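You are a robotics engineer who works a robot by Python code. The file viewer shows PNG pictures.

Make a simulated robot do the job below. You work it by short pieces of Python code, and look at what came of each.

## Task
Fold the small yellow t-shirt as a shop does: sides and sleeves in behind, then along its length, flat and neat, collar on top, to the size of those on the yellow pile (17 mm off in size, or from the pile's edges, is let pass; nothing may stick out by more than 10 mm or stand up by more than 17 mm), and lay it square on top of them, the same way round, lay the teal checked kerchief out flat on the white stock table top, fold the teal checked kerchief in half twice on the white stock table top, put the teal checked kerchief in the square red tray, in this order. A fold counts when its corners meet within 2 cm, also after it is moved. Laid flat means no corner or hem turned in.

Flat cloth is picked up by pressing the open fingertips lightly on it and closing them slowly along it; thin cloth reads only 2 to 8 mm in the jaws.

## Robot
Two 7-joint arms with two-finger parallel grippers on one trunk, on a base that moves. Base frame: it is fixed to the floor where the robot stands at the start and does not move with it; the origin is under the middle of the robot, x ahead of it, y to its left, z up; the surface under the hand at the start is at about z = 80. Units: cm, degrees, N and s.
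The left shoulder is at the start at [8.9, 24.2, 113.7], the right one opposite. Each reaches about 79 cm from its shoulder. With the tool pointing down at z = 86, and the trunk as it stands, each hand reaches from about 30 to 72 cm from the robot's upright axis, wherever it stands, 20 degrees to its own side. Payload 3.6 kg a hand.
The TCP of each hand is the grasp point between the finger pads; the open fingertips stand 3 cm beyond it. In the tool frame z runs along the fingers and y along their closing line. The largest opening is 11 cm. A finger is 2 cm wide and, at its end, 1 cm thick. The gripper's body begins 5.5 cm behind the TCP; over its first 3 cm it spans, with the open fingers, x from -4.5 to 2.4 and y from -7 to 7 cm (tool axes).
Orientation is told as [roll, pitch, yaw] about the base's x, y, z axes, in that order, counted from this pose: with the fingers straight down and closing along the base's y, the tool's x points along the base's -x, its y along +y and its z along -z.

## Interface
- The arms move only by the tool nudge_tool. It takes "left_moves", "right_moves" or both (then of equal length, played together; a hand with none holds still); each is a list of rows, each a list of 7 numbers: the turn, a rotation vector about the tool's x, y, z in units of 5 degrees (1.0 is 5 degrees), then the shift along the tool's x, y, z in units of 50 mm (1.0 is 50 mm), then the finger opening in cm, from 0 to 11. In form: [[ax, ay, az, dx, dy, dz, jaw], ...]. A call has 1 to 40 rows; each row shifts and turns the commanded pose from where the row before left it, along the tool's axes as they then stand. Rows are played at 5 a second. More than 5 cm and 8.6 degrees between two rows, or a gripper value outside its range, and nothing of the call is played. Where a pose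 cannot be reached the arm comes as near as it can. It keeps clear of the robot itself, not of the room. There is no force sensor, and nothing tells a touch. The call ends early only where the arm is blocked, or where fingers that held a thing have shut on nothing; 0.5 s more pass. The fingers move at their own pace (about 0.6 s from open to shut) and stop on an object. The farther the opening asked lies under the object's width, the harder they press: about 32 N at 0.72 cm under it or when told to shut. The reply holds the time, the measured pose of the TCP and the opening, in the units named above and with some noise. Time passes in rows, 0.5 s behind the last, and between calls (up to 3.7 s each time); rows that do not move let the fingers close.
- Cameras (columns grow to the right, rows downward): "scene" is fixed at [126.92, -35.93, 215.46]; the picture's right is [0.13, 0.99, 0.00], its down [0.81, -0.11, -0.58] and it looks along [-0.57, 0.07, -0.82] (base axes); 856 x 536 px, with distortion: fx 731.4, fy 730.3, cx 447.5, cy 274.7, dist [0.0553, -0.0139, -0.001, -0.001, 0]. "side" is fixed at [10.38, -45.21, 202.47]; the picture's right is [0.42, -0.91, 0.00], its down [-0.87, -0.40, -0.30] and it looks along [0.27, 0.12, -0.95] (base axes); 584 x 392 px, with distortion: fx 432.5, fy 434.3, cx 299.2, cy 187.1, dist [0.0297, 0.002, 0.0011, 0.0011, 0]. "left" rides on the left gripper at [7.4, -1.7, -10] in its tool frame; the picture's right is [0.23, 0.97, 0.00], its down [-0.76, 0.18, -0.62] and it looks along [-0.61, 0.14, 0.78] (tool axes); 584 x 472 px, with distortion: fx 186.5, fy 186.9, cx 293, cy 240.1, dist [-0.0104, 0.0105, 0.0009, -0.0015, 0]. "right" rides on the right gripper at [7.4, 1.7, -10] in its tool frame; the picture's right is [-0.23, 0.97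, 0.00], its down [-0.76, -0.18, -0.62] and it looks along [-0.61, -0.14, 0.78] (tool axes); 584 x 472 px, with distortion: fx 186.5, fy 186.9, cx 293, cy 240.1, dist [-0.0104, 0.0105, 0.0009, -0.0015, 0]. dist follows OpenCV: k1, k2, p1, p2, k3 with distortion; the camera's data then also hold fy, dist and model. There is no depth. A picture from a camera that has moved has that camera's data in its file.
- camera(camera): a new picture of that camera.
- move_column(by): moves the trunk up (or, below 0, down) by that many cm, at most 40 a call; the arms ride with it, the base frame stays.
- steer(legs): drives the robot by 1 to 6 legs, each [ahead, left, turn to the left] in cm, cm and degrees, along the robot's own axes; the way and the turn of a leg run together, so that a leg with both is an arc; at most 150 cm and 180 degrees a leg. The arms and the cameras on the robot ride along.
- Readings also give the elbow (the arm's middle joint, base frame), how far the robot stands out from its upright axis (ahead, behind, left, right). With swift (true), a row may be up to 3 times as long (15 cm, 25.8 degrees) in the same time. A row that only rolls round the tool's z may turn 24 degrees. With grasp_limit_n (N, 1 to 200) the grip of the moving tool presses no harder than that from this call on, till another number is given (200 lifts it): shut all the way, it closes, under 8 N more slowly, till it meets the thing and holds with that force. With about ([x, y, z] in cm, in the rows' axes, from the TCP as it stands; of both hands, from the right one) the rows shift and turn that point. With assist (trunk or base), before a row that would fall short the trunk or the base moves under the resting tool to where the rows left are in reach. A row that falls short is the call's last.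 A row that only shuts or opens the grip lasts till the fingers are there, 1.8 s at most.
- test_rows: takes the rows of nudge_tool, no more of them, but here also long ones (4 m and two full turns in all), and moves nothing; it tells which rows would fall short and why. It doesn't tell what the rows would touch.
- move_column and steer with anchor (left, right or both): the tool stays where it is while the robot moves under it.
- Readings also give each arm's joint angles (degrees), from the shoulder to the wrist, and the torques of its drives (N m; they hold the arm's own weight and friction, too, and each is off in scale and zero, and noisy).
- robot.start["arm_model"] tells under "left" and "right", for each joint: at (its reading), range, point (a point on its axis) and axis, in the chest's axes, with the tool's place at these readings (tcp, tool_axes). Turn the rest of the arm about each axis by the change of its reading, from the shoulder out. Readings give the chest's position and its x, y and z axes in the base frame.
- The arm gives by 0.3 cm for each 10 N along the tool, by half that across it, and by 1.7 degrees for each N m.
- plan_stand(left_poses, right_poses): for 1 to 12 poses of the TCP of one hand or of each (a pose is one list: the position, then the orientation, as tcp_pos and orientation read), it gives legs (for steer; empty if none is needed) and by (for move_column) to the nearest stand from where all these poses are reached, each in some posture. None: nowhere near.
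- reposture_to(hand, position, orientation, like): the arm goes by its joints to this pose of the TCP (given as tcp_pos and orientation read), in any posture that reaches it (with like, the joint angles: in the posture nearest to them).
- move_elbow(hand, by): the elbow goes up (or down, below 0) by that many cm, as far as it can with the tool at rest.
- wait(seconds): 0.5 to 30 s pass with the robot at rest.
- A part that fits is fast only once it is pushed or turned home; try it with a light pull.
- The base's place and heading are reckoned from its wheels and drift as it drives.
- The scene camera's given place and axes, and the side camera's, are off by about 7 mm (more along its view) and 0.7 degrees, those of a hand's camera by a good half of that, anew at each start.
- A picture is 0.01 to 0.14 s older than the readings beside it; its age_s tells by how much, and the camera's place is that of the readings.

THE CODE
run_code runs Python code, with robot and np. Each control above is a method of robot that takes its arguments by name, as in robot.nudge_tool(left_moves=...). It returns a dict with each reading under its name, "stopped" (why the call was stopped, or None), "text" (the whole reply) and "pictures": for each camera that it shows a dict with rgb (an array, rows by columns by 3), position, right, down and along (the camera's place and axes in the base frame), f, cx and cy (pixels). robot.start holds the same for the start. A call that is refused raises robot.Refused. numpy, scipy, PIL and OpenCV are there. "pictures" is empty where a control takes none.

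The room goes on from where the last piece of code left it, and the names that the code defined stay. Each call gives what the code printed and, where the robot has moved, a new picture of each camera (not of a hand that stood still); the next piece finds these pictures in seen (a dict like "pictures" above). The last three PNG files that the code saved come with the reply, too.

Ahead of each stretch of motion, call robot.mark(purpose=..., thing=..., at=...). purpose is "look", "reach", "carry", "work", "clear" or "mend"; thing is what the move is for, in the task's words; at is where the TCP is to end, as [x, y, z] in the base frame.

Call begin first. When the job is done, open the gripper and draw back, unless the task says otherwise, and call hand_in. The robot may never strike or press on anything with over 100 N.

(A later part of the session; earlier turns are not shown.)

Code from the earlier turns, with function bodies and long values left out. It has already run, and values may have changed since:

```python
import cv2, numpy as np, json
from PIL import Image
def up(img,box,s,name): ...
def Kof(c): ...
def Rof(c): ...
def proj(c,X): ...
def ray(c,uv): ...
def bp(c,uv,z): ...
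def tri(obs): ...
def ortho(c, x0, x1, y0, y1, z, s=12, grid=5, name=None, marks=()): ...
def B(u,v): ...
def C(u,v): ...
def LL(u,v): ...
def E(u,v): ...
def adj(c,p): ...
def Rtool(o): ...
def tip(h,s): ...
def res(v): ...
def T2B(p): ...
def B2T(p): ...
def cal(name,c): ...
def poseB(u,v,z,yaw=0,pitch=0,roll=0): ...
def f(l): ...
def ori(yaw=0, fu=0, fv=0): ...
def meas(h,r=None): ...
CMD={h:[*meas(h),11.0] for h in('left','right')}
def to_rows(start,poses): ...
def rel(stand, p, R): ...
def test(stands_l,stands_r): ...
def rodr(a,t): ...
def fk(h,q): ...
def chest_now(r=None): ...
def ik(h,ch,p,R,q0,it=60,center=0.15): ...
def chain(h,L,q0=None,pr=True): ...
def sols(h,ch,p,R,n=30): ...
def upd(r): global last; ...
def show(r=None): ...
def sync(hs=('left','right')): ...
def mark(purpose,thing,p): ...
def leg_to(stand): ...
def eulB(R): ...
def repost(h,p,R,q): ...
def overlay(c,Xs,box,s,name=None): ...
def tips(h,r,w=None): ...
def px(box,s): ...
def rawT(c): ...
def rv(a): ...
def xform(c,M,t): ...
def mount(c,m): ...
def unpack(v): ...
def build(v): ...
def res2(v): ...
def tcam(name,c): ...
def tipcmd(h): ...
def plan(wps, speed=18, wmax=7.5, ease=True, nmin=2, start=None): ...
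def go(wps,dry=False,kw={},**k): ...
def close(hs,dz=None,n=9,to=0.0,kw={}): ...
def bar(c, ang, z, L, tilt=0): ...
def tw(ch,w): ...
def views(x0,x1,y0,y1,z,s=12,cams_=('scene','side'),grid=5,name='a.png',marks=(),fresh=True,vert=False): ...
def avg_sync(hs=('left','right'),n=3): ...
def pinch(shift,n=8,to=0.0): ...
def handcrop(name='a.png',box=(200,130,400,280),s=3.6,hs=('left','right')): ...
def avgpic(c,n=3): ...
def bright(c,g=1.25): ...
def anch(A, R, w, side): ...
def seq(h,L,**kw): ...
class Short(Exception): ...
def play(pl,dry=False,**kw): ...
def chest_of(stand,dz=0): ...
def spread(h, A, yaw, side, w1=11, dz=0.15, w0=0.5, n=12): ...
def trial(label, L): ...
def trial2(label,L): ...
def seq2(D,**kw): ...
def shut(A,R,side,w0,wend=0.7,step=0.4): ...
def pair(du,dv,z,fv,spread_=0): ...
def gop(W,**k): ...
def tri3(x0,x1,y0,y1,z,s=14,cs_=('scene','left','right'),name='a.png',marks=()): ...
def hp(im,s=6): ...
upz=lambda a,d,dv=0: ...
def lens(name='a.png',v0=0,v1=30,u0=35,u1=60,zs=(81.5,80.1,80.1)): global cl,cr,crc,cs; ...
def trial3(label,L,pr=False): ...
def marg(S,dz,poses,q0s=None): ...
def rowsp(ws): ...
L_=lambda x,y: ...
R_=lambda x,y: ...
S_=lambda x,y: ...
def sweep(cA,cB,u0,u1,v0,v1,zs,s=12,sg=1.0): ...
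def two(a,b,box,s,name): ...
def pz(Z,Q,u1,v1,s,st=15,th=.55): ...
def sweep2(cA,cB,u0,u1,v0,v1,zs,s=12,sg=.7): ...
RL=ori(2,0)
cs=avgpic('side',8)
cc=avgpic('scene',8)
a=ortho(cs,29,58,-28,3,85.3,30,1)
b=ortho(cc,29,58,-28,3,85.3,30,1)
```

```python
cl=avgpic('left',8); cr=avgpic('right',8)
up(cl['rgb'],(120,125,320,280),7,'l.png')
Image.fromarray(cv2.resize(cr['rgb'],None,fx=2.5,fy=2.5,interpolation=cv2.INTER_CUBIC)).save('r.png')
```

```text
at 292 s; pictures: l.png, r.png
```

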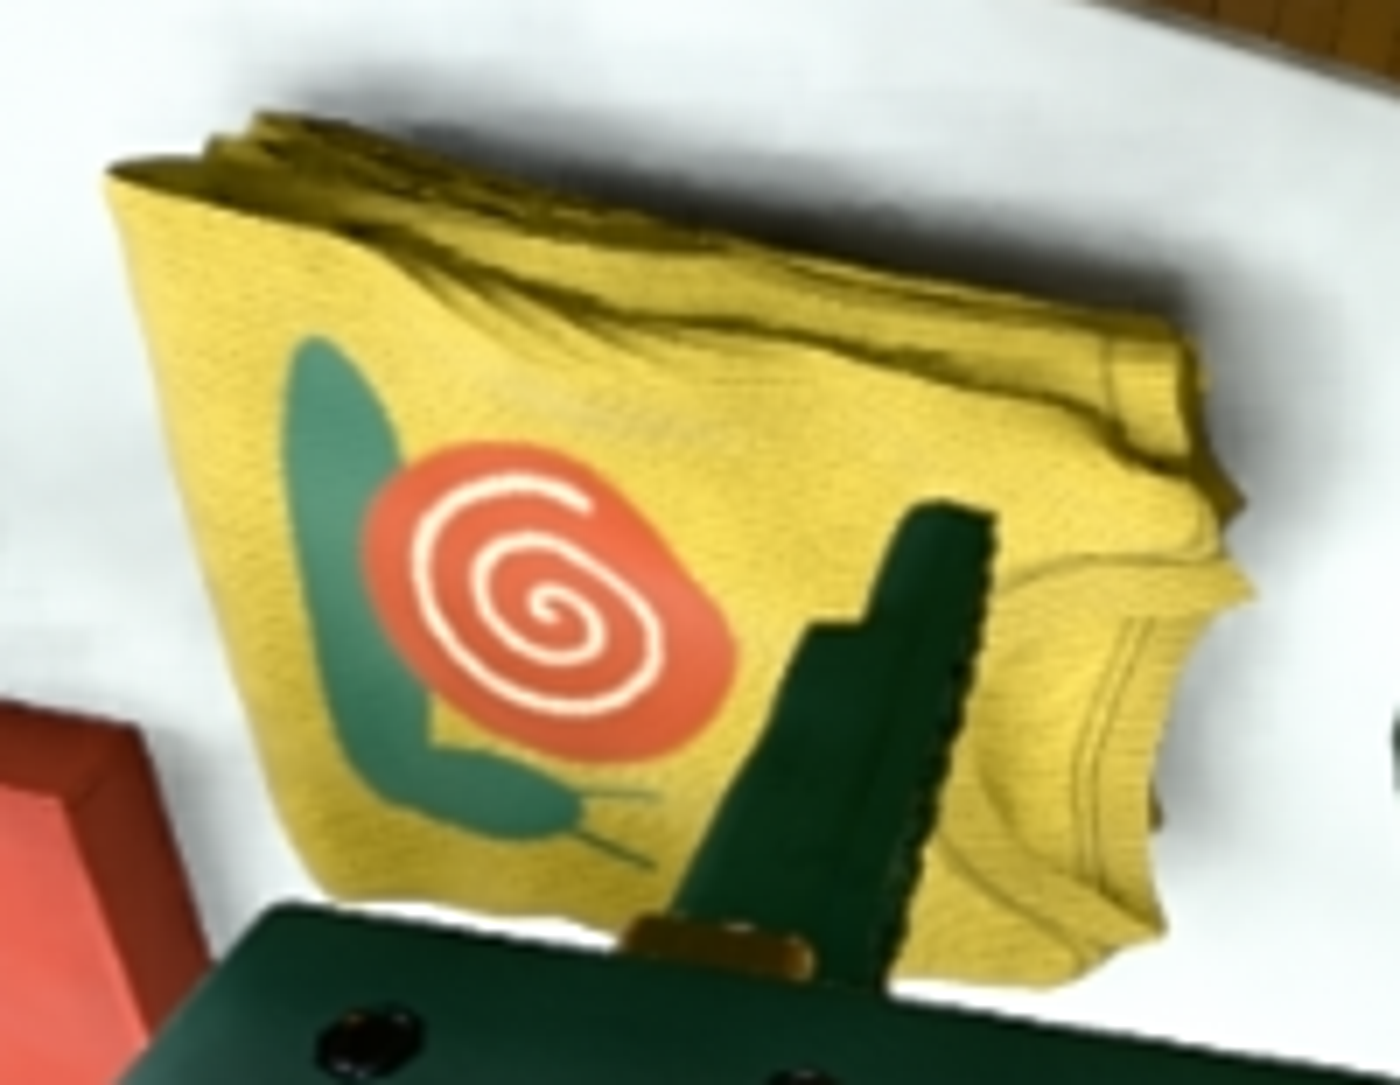

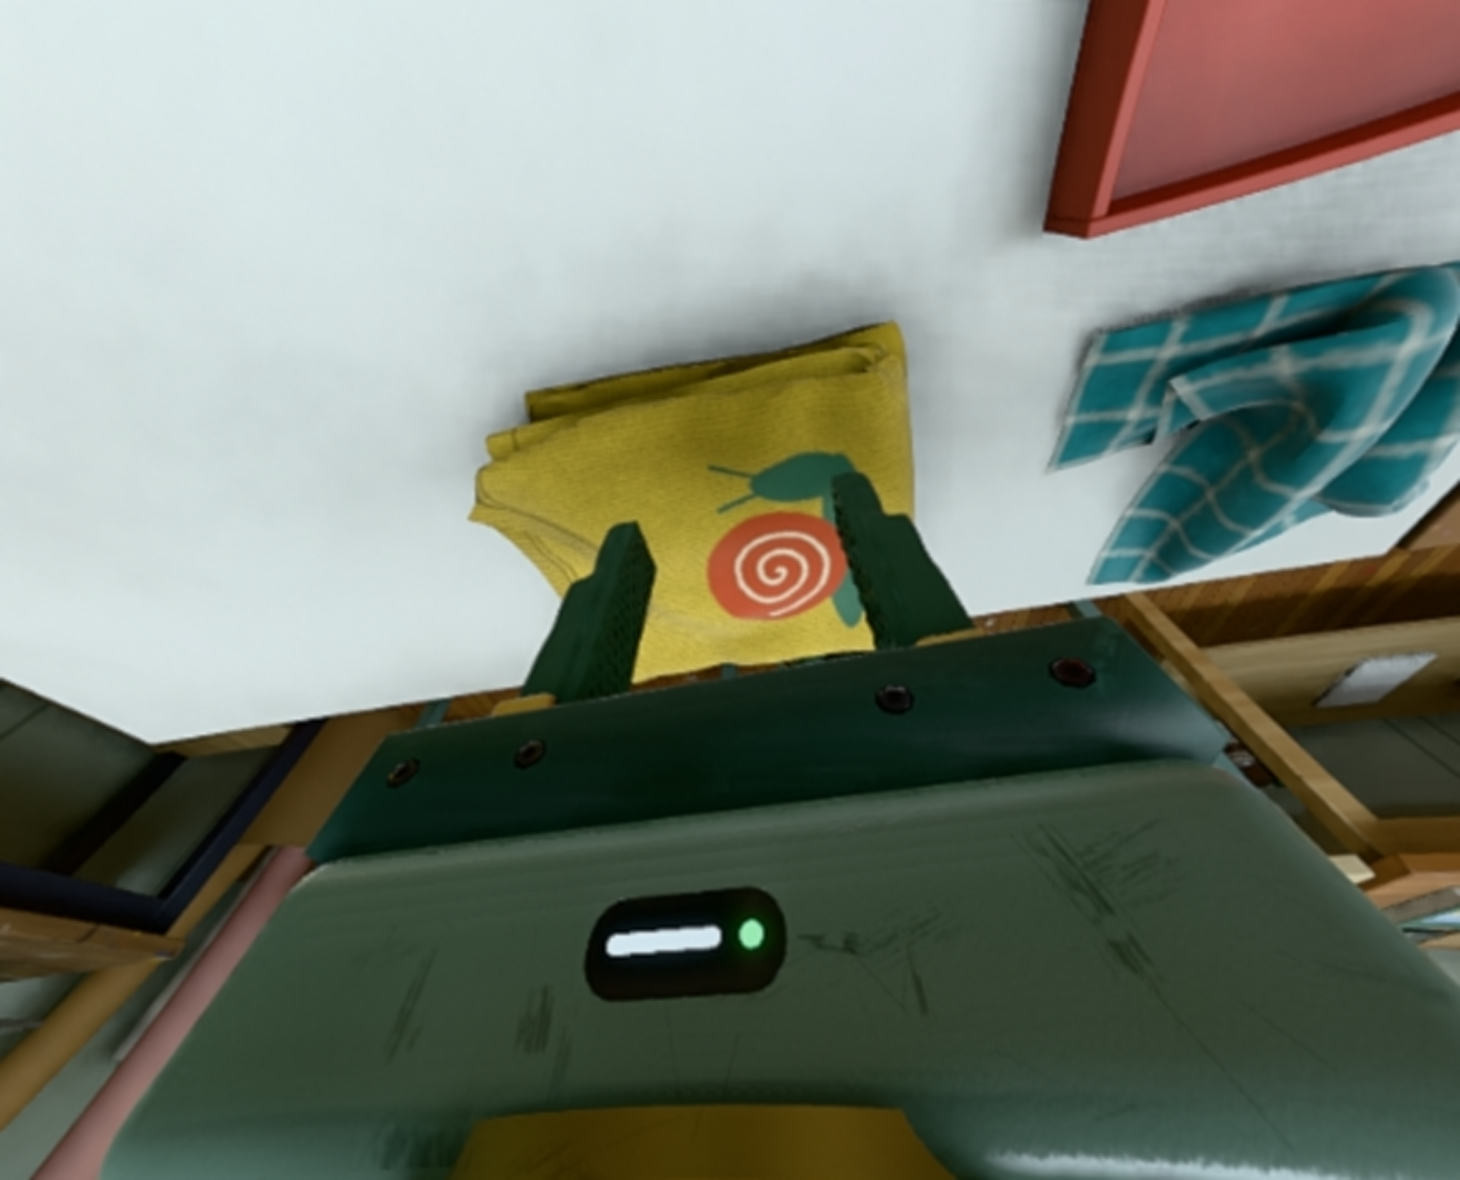

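```python
zs=np.arange(83.5,88.6,.1)
for A_,B_,nm in((cl,cs,'left-side'),(cl,cr,'left-right'),(cs,cc,'side-scene')):
    Z,Q=sweep2(A_,B_,33,54,-25,0,zs); print(nm); pz(Z,Q,54,0,12)
ims=[ortho(c,31,46,-26,1,z,34,1) for z in (84.6,) for c in (cl,cs)]
ims2=[ortho(c,31,46,-26,1,z,34,1) for z in (86,) for c in (cl,cs)]
Image.fromarray(np.vstack([np.hstack(ims),np.hstack(ims2)])).save('o.png')
```

```text
left-side
53.4   .    .    .    .    .    .    .    .    .    .    .    .    .    .    .    .    .    .    .    . 
52.2   .    .    .    .    .    .    .    .    .    .    .    .    .    .    .    .    .    .    .    . 
50.9   .    .    .    .    .    .    .    .    .    .    .    .    .    .    .    .    .    .    .    . 
49.7   .  83.5   .    .    .    .    .    .    .    .    .  86.4 86.4   .    .    .    .    .    .    . 
48.4   .  85.8   .    .  86.6   .    .    .    .    .    .    .    .    .    .    .    .    .    .    . 
47.2   .    .    .    .    .  86.8   .    .    .    .    .  86.0 86.1   .    .    .    .    .    .    . 
45.9   .    .    .    .    .    .    .    .    .    .    .  85.9 86.2 86.3 86.4   .    .    .    .    . 
44.7   .    .    .    .    .    .    .    .    .    .    .    .    .  86.3 86.4   .    .    .    .    . 
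43.4   .    .    .    .  86.9   .    .    .    .  87.5 87.2   .    .  86.3 86.4 86.4   .    .    .    . 
42.2   .    .    .    .    .    .    .    .    .  87.2 87.0 86.8   .    .  86.5 86.4   .    .    .    . 
40.9   .    .    .    .    .    .    .    .    .  87.2 87.1 86.8   .    .  86.8   .    .    .    .    . 
39.7   .    .    .    .    .    .    .    .    .  87.2 87.1 86.8 86.5 86.1 87.2   .    .    .    .    . 
38.4   .    .  85.8 85.7   .    .    .    .    .    .    .  86.7 86.3 86.1   .    .    .    .    .    . 
37.2   .    .    .  86.2   .    .    .    .    .    .    .    .    .    .    .    .    .    .    .    . 
35.9   .    .    .  86.7 86.7 86.1 86.2 86.2 86.2 85.8 85.4   .    .    .  83.5 86.8 86.9 86.9   .    . 
34.7   .    .    .  86.9   .    .    .    .    .    .  84.8 84.9   .    .    .    .    .    .    .    . 
33.4   .    .    .    .    .    .    .    .    .    .    .    .    .    .    .    .    .    .    .    . 
       -1   -2   -3   -4   -6   -7   -8   -9  -11  -12  -13  -14  -16  -17  -18  -19  -21  -22  -23  -24
left-right
53.4   .    .    .    .    .    .    .    .    .    .    .    .    .    .    .    .    .    .    .    . 
52.2   .    .    .    .    .    .    .    .    .    .    .    .    .    .    .    .    .    .    .    . 
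50.9   .    .    .    .    .    .    .    .    .    .    .    .    .    .    .    .    .    .    .    . 
49.7   .    .    .    .    .    .    .    .    .    .    .    .    .    .    .    .    .    .    .    . 
48.4   .  85.0   .    .    .    .    .    .    .    .    .    .    .    .    .    .    .    .    .    . 
47.2   .    .    .    .    .    .    .    .    .    .    .  86.4   .    .    .    .    .    .    .    . 
45.9   .    .    .    .    .    .    .    .    .    .  86.2 86.3 86.4 86.4 86.5   .    .    .    .    . 
44.7   .    .    .  85.9   .    .    .    .    .    .    .    .    .  86.4 86.5   .    .    .    .    . 
43.4   .    .    .    .    .    .    .    .    .    .    .    .    .    .  86.5   .    .    .    .    . 
42.2   .    .    .    .    .    .    .    .    .  87.1   .    .    .    .    .    .    .    .    .    . 
40.9   .    .    .    .    .    .    .    .    .  87.1   .  86.8   .    .    .    .    .    .    .    . 
39.7   .    .    .    .    .    .    .    .    .    .    .    .    .    .  85.9   .    .    .    .    . 
38.4   .    .    .    .    .    .    .    .    .    .    .    .    .    .  85.9   .    .    .    .    . 
37.2   .    .    .    .    .    .    .    .    .    .    .    .    .    .    .    .    .    .    .    . 
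35.9   .    .    .    .    .    .  86.4 86.4   .    .    .    .    .    .    .  86.6   .    .    .    . 
34.7   .    .    .    .    .  85.5 85.5 85.5 85.4   .  85.9 86.0 86.0 85.9 85.9   .    .    .    .    . 
33.4   .    .    .    .  85.4   .    .    .    .    .    .    .    .    .    .    .    .    .    .    . 
       -1   -2   -3   -4   -6   -7   -8   -9  -11  -12  -13  -14  -16  -17  -18  -19  -21  -22  -23  -24
side-scene
53.4   .    .    .    .    .    .    .    .    .    .    .    .    .    .    .    .    .    .    .    . 
52.2   .    .    .    .    .  84.9   .    .    .    .    .    .    .    .    .    .    .    .    .    . 
50.9   .    .    .    .    .    .    .    .    .    .    .    .    .    .    .    .  86.8   .    .    . 
49.7   .    .  85.6 85.7   .    .    .    .    .    .  86.0 86.0   .    .    .  86.4 86.7   .  85.0   . 
48.4   .    .  85.5 85.6 85.8   .    .    .    .    .  86.1 86.0   .    .    .    .    .    .  84.4   . 
47.2   .    .    .  85.5 85.6 85.8   .    .    .    .  86.1 86.1 86.0   .    .    .    .    .    .    . 
45.9   .    .    .  85.2 85.1 85.2   .  86.4   .    .    .  86.1 86.1 86.0 85.8   .    .    .    .    . 
44.7   .    .    .  85.1 84.9   .  86.5 86.3 86.3 86.3   .  86.1 86.0 85.9 85.8   .    .    .    .    . 
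43.4   .    .    .  85.0   .    .  86.5   .  86.2 86.3   .    .  85.9 85.8 85.8   .    .    .    .    . 
42.2   .    .    .  84.9   .    .    .    .    .  86.3   .    .    .    .    .    .    .    .    .    . 
40.9   .    .    .  85.0   .    .    .    .    .    .    .    .    .    .    .    .    .    .    .    . 
39.7   .    .    .    .  85.6 85.6 85.6 85.8   .    .    .    .    .    .    .    .    .    .    .    . 
38.4   .    .  85.8 85.8 85.6 85.6   .  85.8   .    .    .    .    .    .    .    .    .    .    .    . 
37.2   .    .  85.9 85.9   .    .    .    .    .    .    .    .    .    .    .    .    .    .    .    . 
35.9   .    .    .  86.0 86.0   .    .    .    .    .    .    .    .    .    .    .    .    .    .    . 
34.7   .    .    .    .    .    .    .    .    .    .    .    .    .    .    .    .    .    .    .    . 
33.4   .    .    .    .    .    .    .    .    .    .    .    .    .    .    .    .    .    .    .    . 
       -1   -2   -3   -4   -6   -7   -8   -9  -11  -12  -13  -14  -16  -17  -18  -19  -21  -22  -23  -24
at 292 s; pictures: o.png
```

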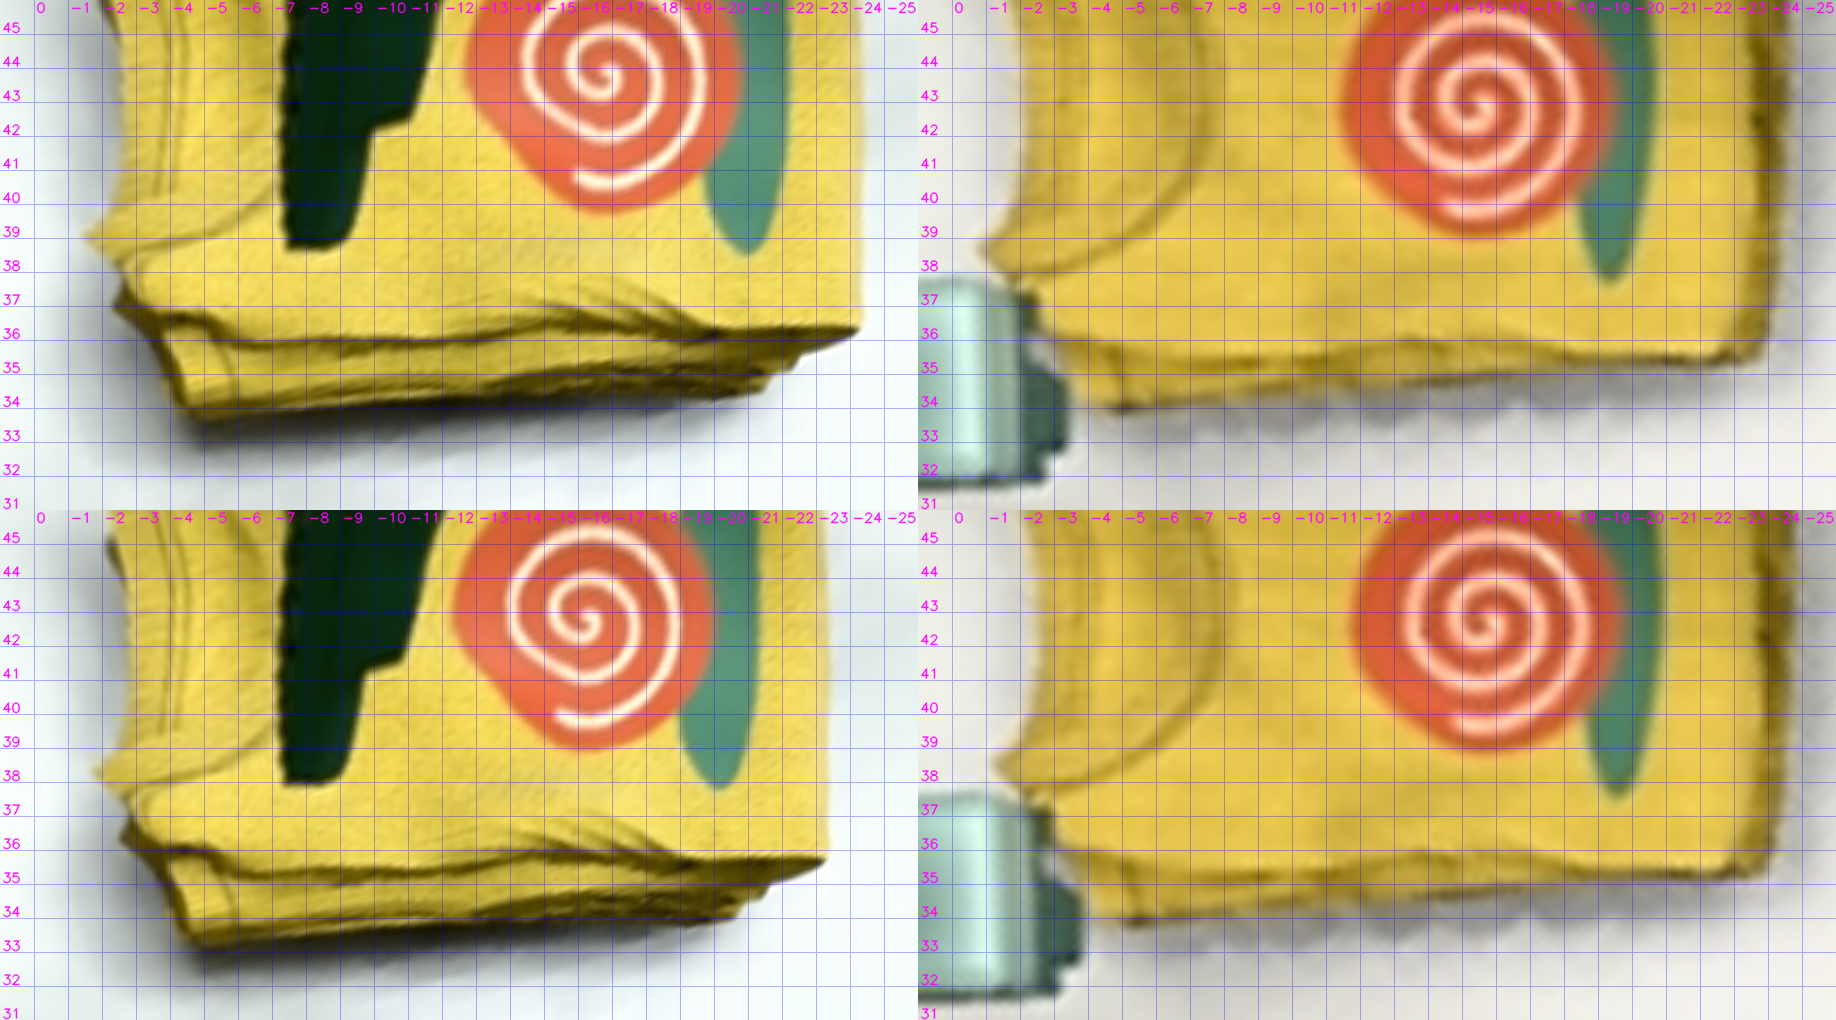

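```python
R=ori(2,0,0)
mark('work','small yellow t-shirt',(34.1,-6.9,87.25))
go({'left':[((32.4,-6.9,87),R,2.6),((32.5,-6.9,84.3),R,2.6)]},speed=14)
show()
seq('left',[((u,-6.9,84.27),R,2.6) for u in (32.8,33.15,33.5,33.8,34.0,34.1)])
show()
cl=avgpic('left',4); cs=avgpic('side',4)
up(cl['rgb'],(150,120,400,300),6,'l.png')
ortho(cl,31,41,-16,1,84.8,70,1,'o.png');
```

```text
left tcp [32.44 -6.94 87.27] tip [32.44 -6.95 84.27] d [-0.06 -0.04 -0.03] dR [-0.1 -0.1  0.1] w 2.61 q [91.5, 28.8, -86.8, 121.3, 117.6, -113.9, 113.2] tq [12.89, 1.72, 7.67, 1.81, 0.03, -0.01, -0.07]
right tcp [ 51.19 -15.    97.02] tip [ 50.98 -14.99  94.03] d [-0.02  0.    0.03] dR [0.2 0.  0.2] w 6.01 q [99.5, 15.3, -74.9, 78.3, 135.2, -130.5, -53.7] tq [17.02, -1.13, 6.7, 0.24, 0.12, -0.08, 0.06]
stand [ -3.2 -27.2] 18.2 chest [  4.4 -24.4 111.2] t 293.7
left tcp [34.05 -6.98 87.21] tip [34.05 -6.98 84.21] d [-0.05 -0.08 -0.06] dR [ 0.  -0.1  0.1] w 2.61 q [91.4, 27.5, -86.4, 117.5, 117.5, -113.9, 110.7] tq [12.22, 0.39, 8.03, 1.34, -0.09, 0.05, -0.14]
right tcp [ 51.17 -14.99  97.03] tip [ 50.96 -14.98  94.04] d [-0.04  0.01  0.04] dR [0.2 0.  0.2] w 6.01 q [99.5, 15.3, -74.9, 78.3, 135.3, -130.5, -53.7] tq [17.0, -0.65, 6.63, 0.29, 0.07, -0.06, 0.05]
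stand [ -3.2 -27.2] 18.2 chest [  4.4 -24.4 111.2] t 295.2
at 296 s; pictures: scene, left, side, l.png, o.png
```

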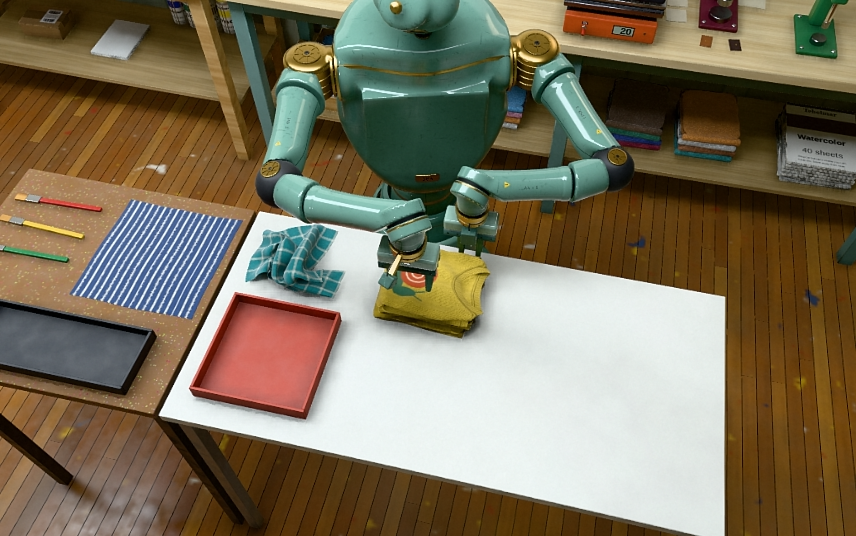

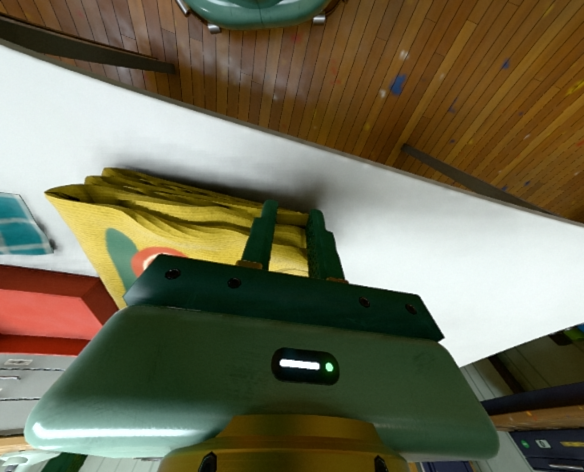

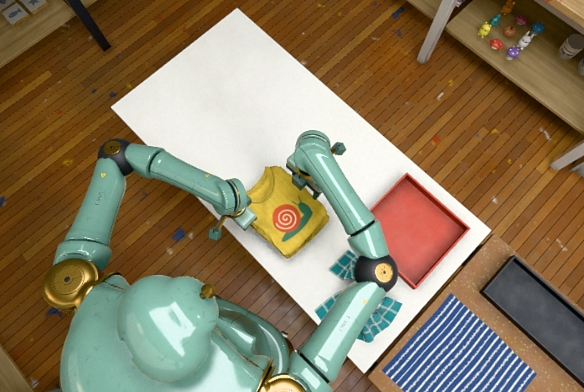

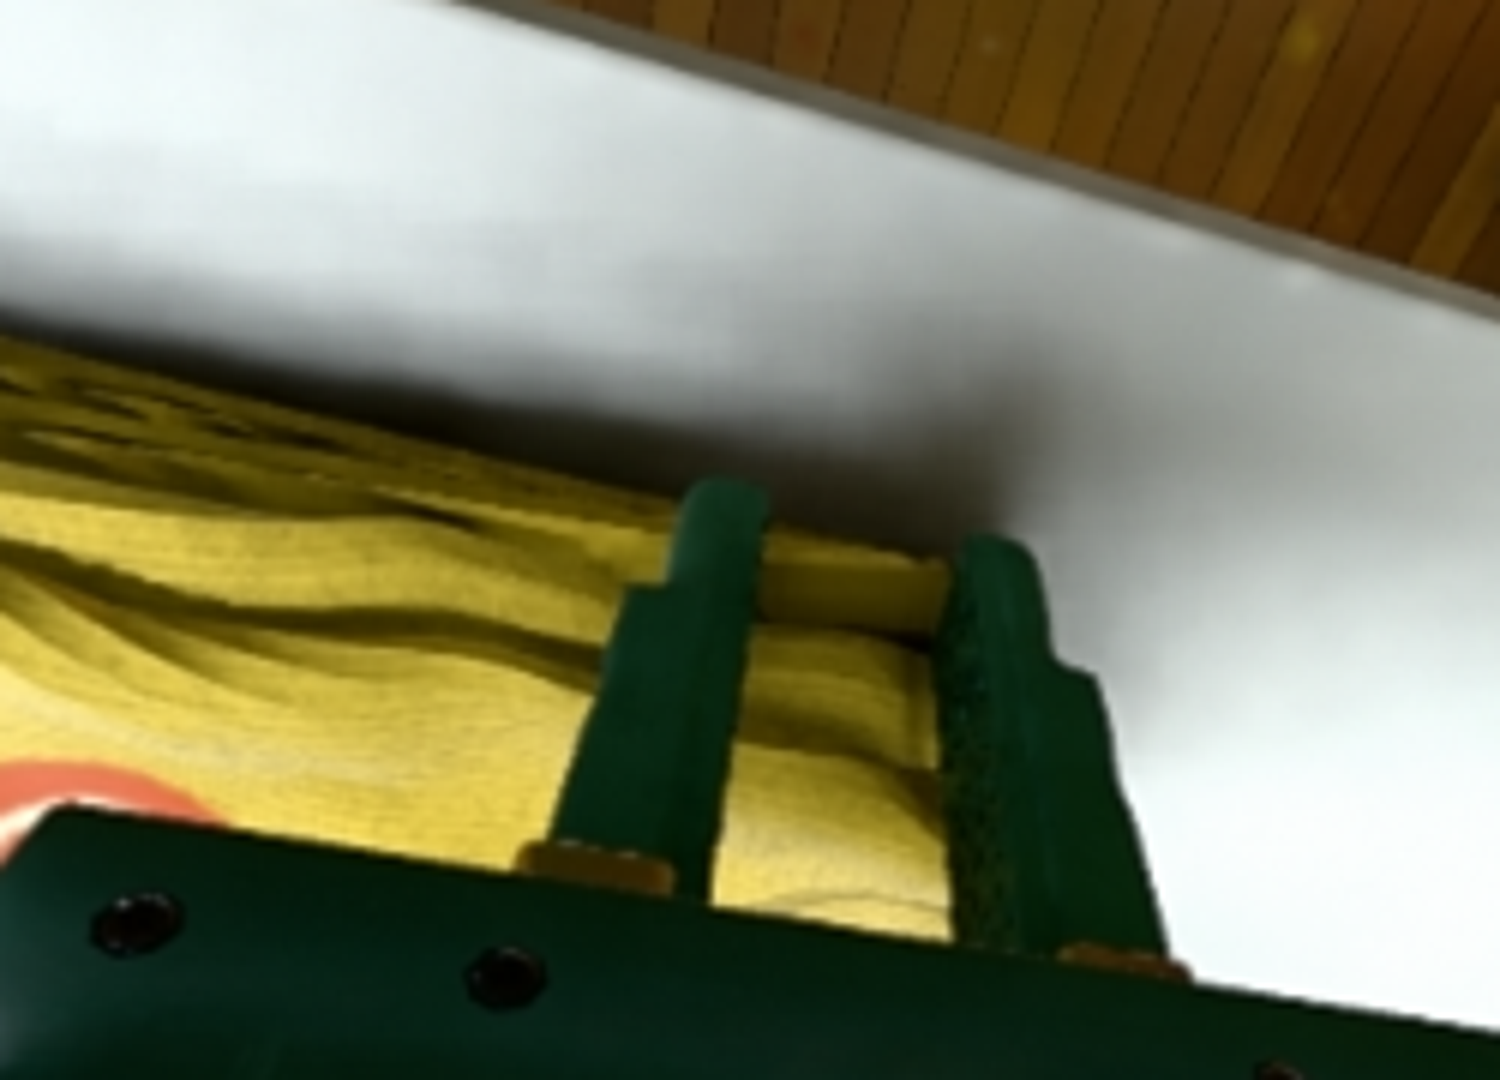

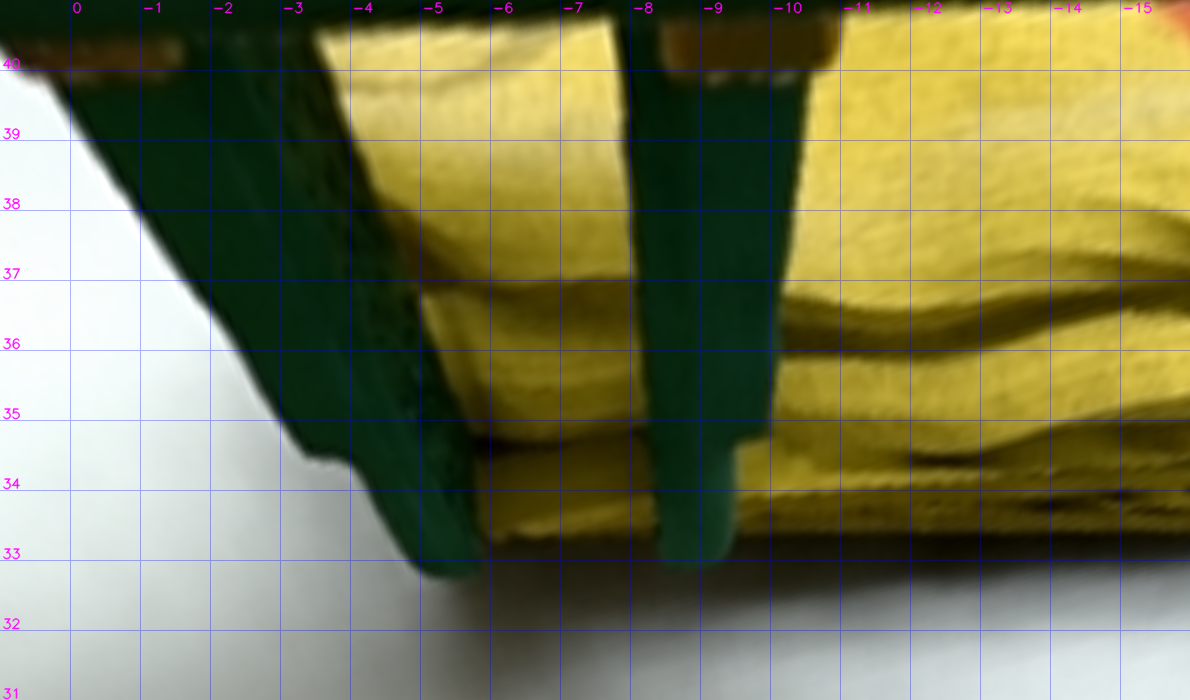

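```python
mark('clear','small yellow t-shirt',(32.5,-7,99))
go({'left':[((32.9,-6.9,84.8),R,2.6),((32.3,-6.9,87.5),R,2.6),((32.5,-7,96),R,5)]},speed=14)
show()
cl=avgpic('left',8); cs=avgpic('side',8); cc=avgpic('scene',8)
up(cl['rgb'],(130,125,340,280),7,'l.png')
ims=[ortho(c,31,46,-26,1,z,34,1) for z in (84.6,) for c in (cl,cs)]
ims2=[ortho(c,31,46,-26,1,z,34,1) for z in (86,) for c in (cl,cs)]
Image.fromarray(np.vstack([np.hstack(ims),np.hstack(ims2)])).save('o.png')
```

```text
left tcp [32.39 -7.07 99.05] tip [32.39 -7.08 96.05] d [-0.11 -0.07  0.05] dR [-0.2 -0.   0.2] w 5.02 q [110.0, 28.4, -83.0, 120.2, 140.2, -117.6, 116.1] tq [12.0, 1.02, 7.74, -1.1, 0.01, -0.03, -0.15]
right tcp [ 51.16 -15.    97.03] tip [ 50.95 -14.99  94.04] d [-0.05  0.    0.04] dR [0.2 0.  0.2] w 6.01 q [99.6, 15.3, -74.9, 78.3, 135.3, -130.5, -53.6] tq [17.28, -0.58, 6.67, 0.21, 0.06, -0.07, 0.06]
stand [ -3.2 -27.2] 18.2 chest [  4.4 -24.4 111.2] t 298.2
at 298 s; pictures: scene, left, side, l.png, o.png
```

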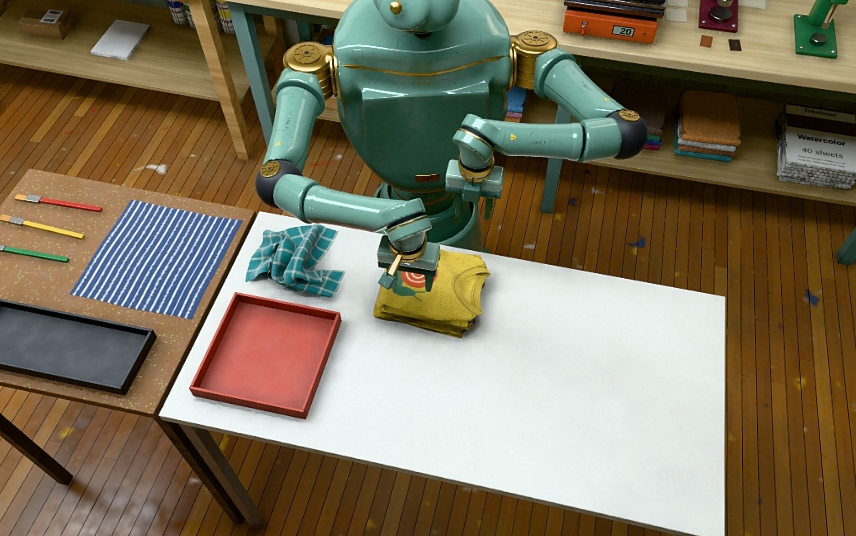

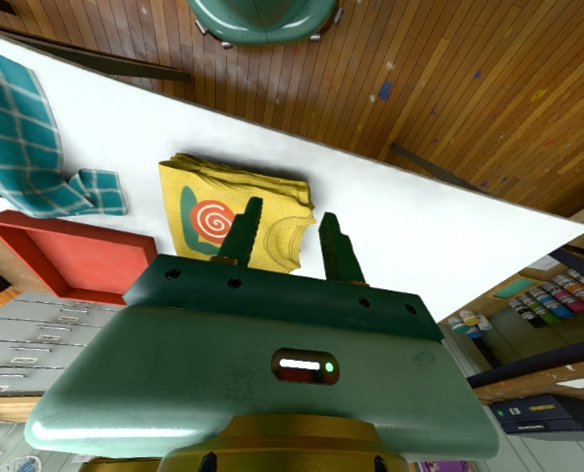

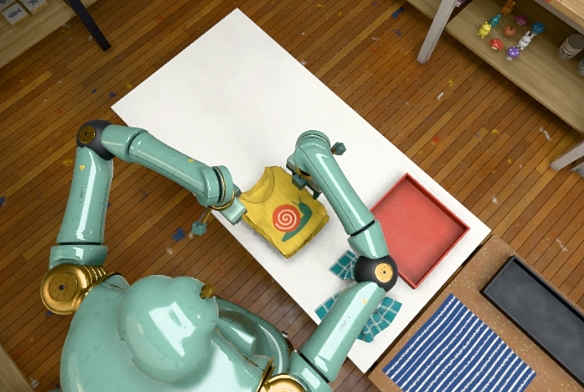

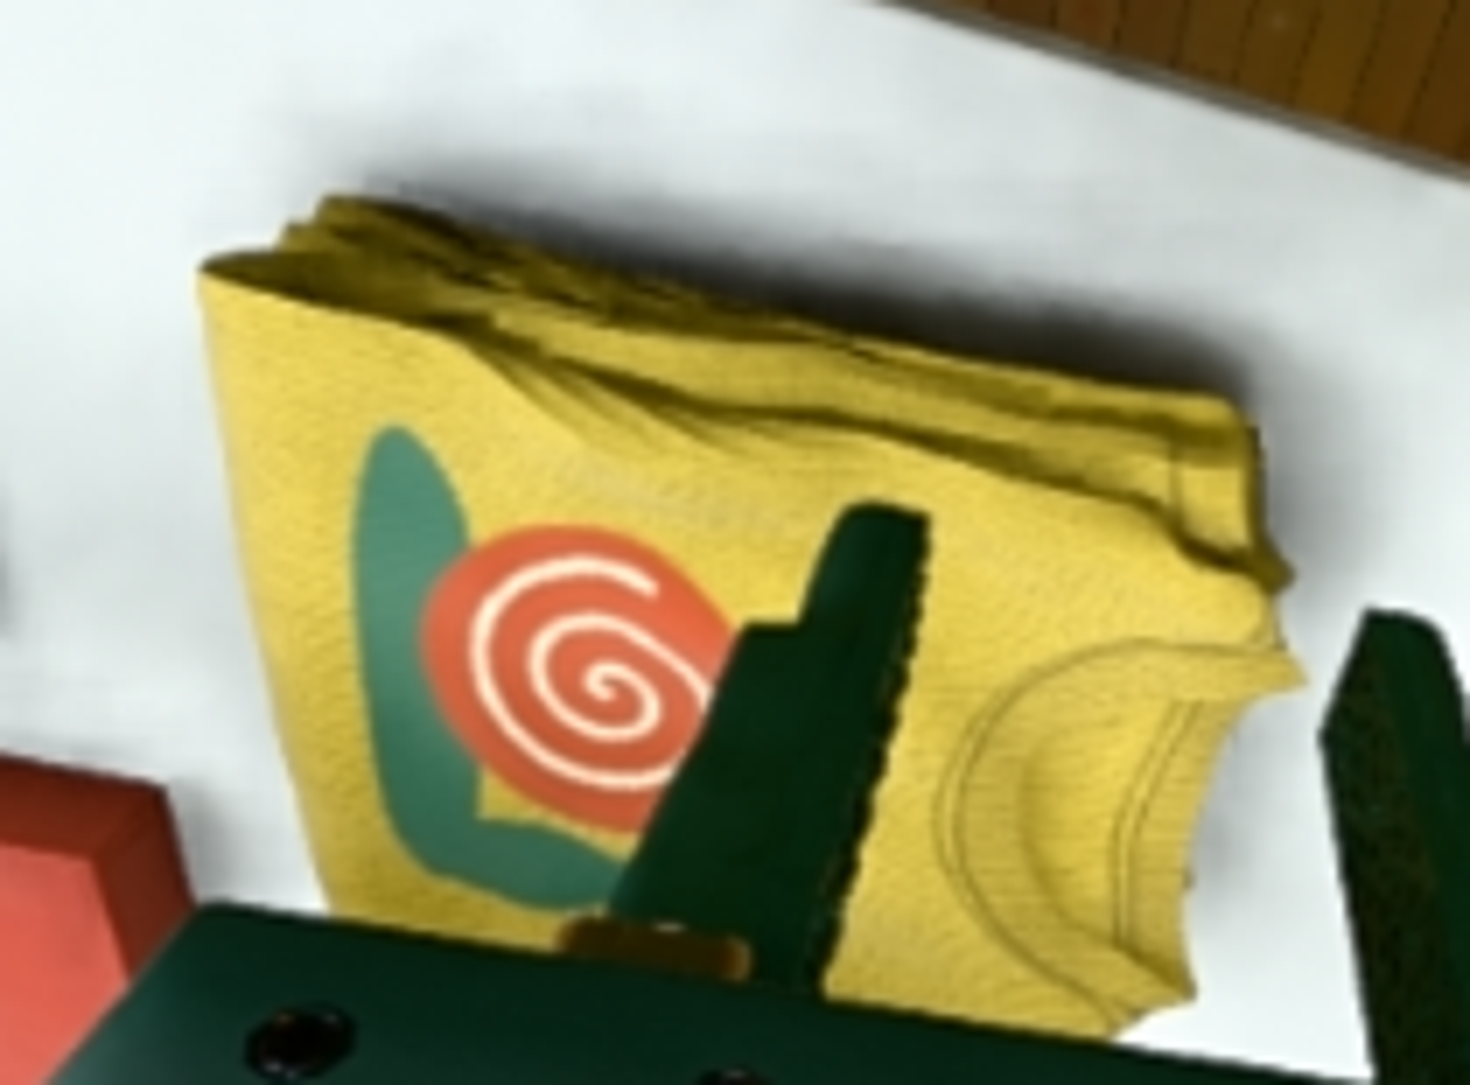

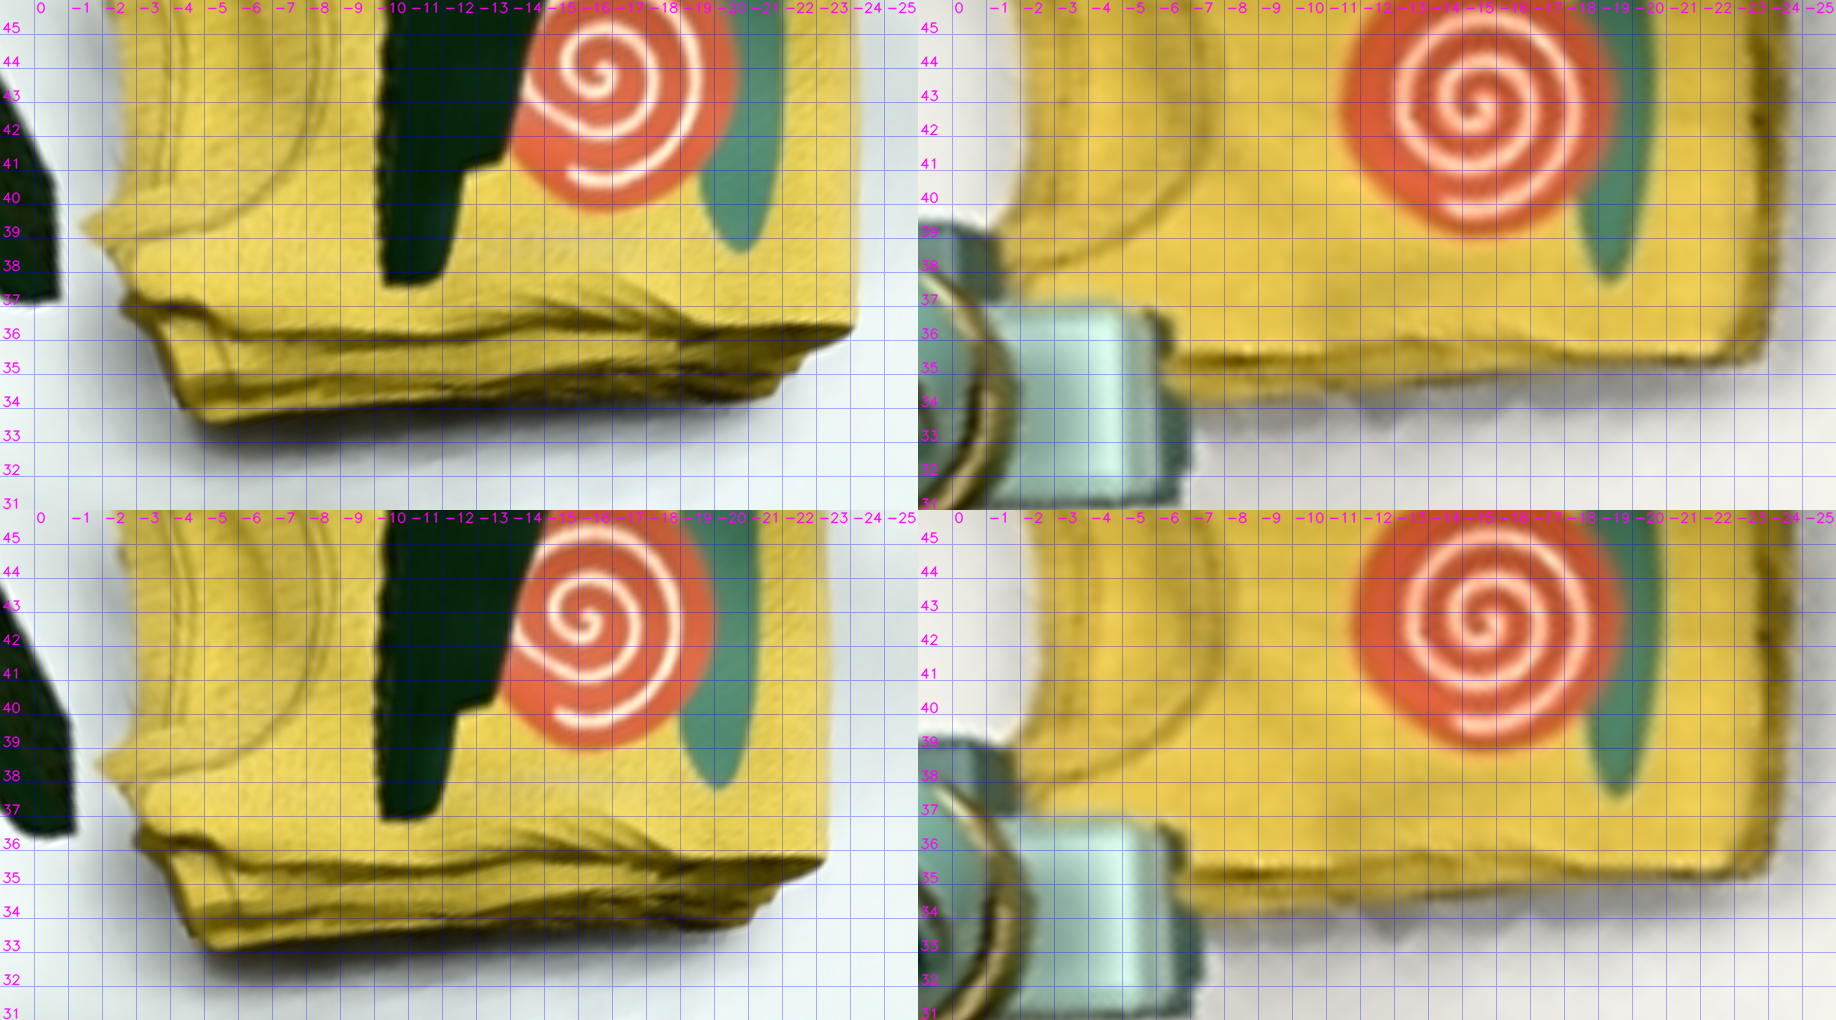

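```python
cc=avgpic('scene',12); cr=avgpic('right',8)
up(cc['rgb'],(235,212,355,305),12,'k1.png')
a=ortho(bright(cc) if False else cc,28,54,-58,-29,80.2,32,5); b=ortho(cr,28,54,-58,-29,80.2,32,5)
Image.fromarray(np.hstack([a,b])).save('o.png')
a=ortho(cl,28,54,-58,-29,80.2,32,5); b=ortho(cs,28,54,-58,-29,80.2,32,5)
Image.fromarray(np.hstack([a,b])).save('o2.png')
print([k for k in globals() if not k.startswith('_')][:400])
print(robot.start['pictures'].keys())
```

```text
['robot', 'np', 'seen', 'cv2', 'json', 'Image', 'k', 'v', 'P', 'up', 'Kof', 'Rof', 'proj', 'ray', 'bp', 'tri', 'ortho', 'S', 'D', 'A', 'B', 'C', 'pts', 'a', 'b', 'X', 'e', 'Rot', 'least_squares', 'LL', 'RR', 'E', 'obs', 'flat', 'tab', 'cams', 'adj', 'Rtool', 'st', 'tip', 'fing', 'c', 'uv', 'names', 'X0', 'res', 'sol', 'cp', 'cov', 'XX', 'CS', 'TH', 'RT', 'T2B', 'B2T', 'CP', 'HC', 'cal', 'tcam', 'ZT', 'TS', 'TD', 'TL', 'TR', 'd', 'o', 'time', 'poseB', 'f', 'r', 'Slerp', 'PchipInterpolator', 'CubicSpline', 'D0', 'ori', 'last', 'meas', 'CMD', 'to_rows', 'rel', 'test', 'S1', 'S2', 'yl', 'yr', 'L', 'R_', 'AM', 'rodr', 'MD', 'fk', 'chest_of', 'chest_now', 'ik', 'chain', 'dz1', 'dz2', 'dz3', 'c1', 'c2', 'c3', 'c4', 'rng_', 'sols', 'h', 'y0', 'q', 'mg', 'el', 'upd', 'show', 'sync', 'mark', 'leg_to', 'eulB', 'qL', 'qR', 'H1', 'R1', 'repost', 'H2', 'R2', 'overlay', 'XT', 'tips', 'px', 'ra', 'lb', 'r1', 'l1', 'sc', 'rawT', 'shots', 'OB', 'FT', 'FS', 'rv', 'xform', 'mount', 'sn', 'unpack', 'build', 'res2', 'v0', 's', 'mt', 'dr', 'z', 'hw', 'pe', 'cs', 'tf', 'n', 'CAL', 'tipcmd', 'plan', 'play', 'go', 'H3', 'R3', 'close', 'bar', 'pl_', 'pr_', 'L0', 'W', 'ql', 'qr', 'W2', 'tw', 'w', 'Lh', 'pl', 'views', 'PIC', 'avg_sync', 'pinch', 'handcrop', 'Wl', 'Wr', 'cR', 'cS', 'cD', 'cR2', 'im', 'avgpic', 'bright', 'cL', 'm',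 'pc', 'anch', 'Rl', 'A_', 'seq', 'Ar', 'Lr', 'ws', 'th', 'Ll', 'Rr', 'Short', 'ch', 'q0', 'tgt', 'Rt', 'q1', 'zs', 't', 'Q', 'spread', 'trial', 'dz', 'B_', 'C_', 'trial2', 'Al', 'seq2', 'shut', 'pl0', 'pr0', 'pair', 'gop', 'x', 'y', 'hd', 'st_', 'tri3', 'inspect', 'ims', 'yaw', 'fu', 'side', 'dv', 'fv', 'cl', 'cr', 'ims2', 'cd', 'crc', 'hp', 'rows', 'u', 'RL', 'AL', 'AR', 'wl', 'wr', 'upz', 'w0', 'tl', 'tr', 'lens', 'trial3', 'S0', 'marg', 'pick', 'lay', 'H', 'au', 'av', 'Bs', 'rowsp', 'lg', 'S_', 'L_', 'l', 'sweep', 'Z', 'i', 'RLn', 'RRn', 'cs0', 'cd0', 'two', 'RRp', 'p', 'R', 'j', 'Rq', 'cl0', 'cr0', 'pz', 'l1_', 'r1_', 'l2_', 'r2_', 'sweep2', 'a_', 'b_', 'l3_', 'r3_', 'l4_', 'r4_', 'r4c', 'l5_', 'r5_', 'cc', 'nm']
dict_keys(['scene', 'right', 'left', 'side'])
at 298 s; pictures: k1.png, o.png, o2.png
```

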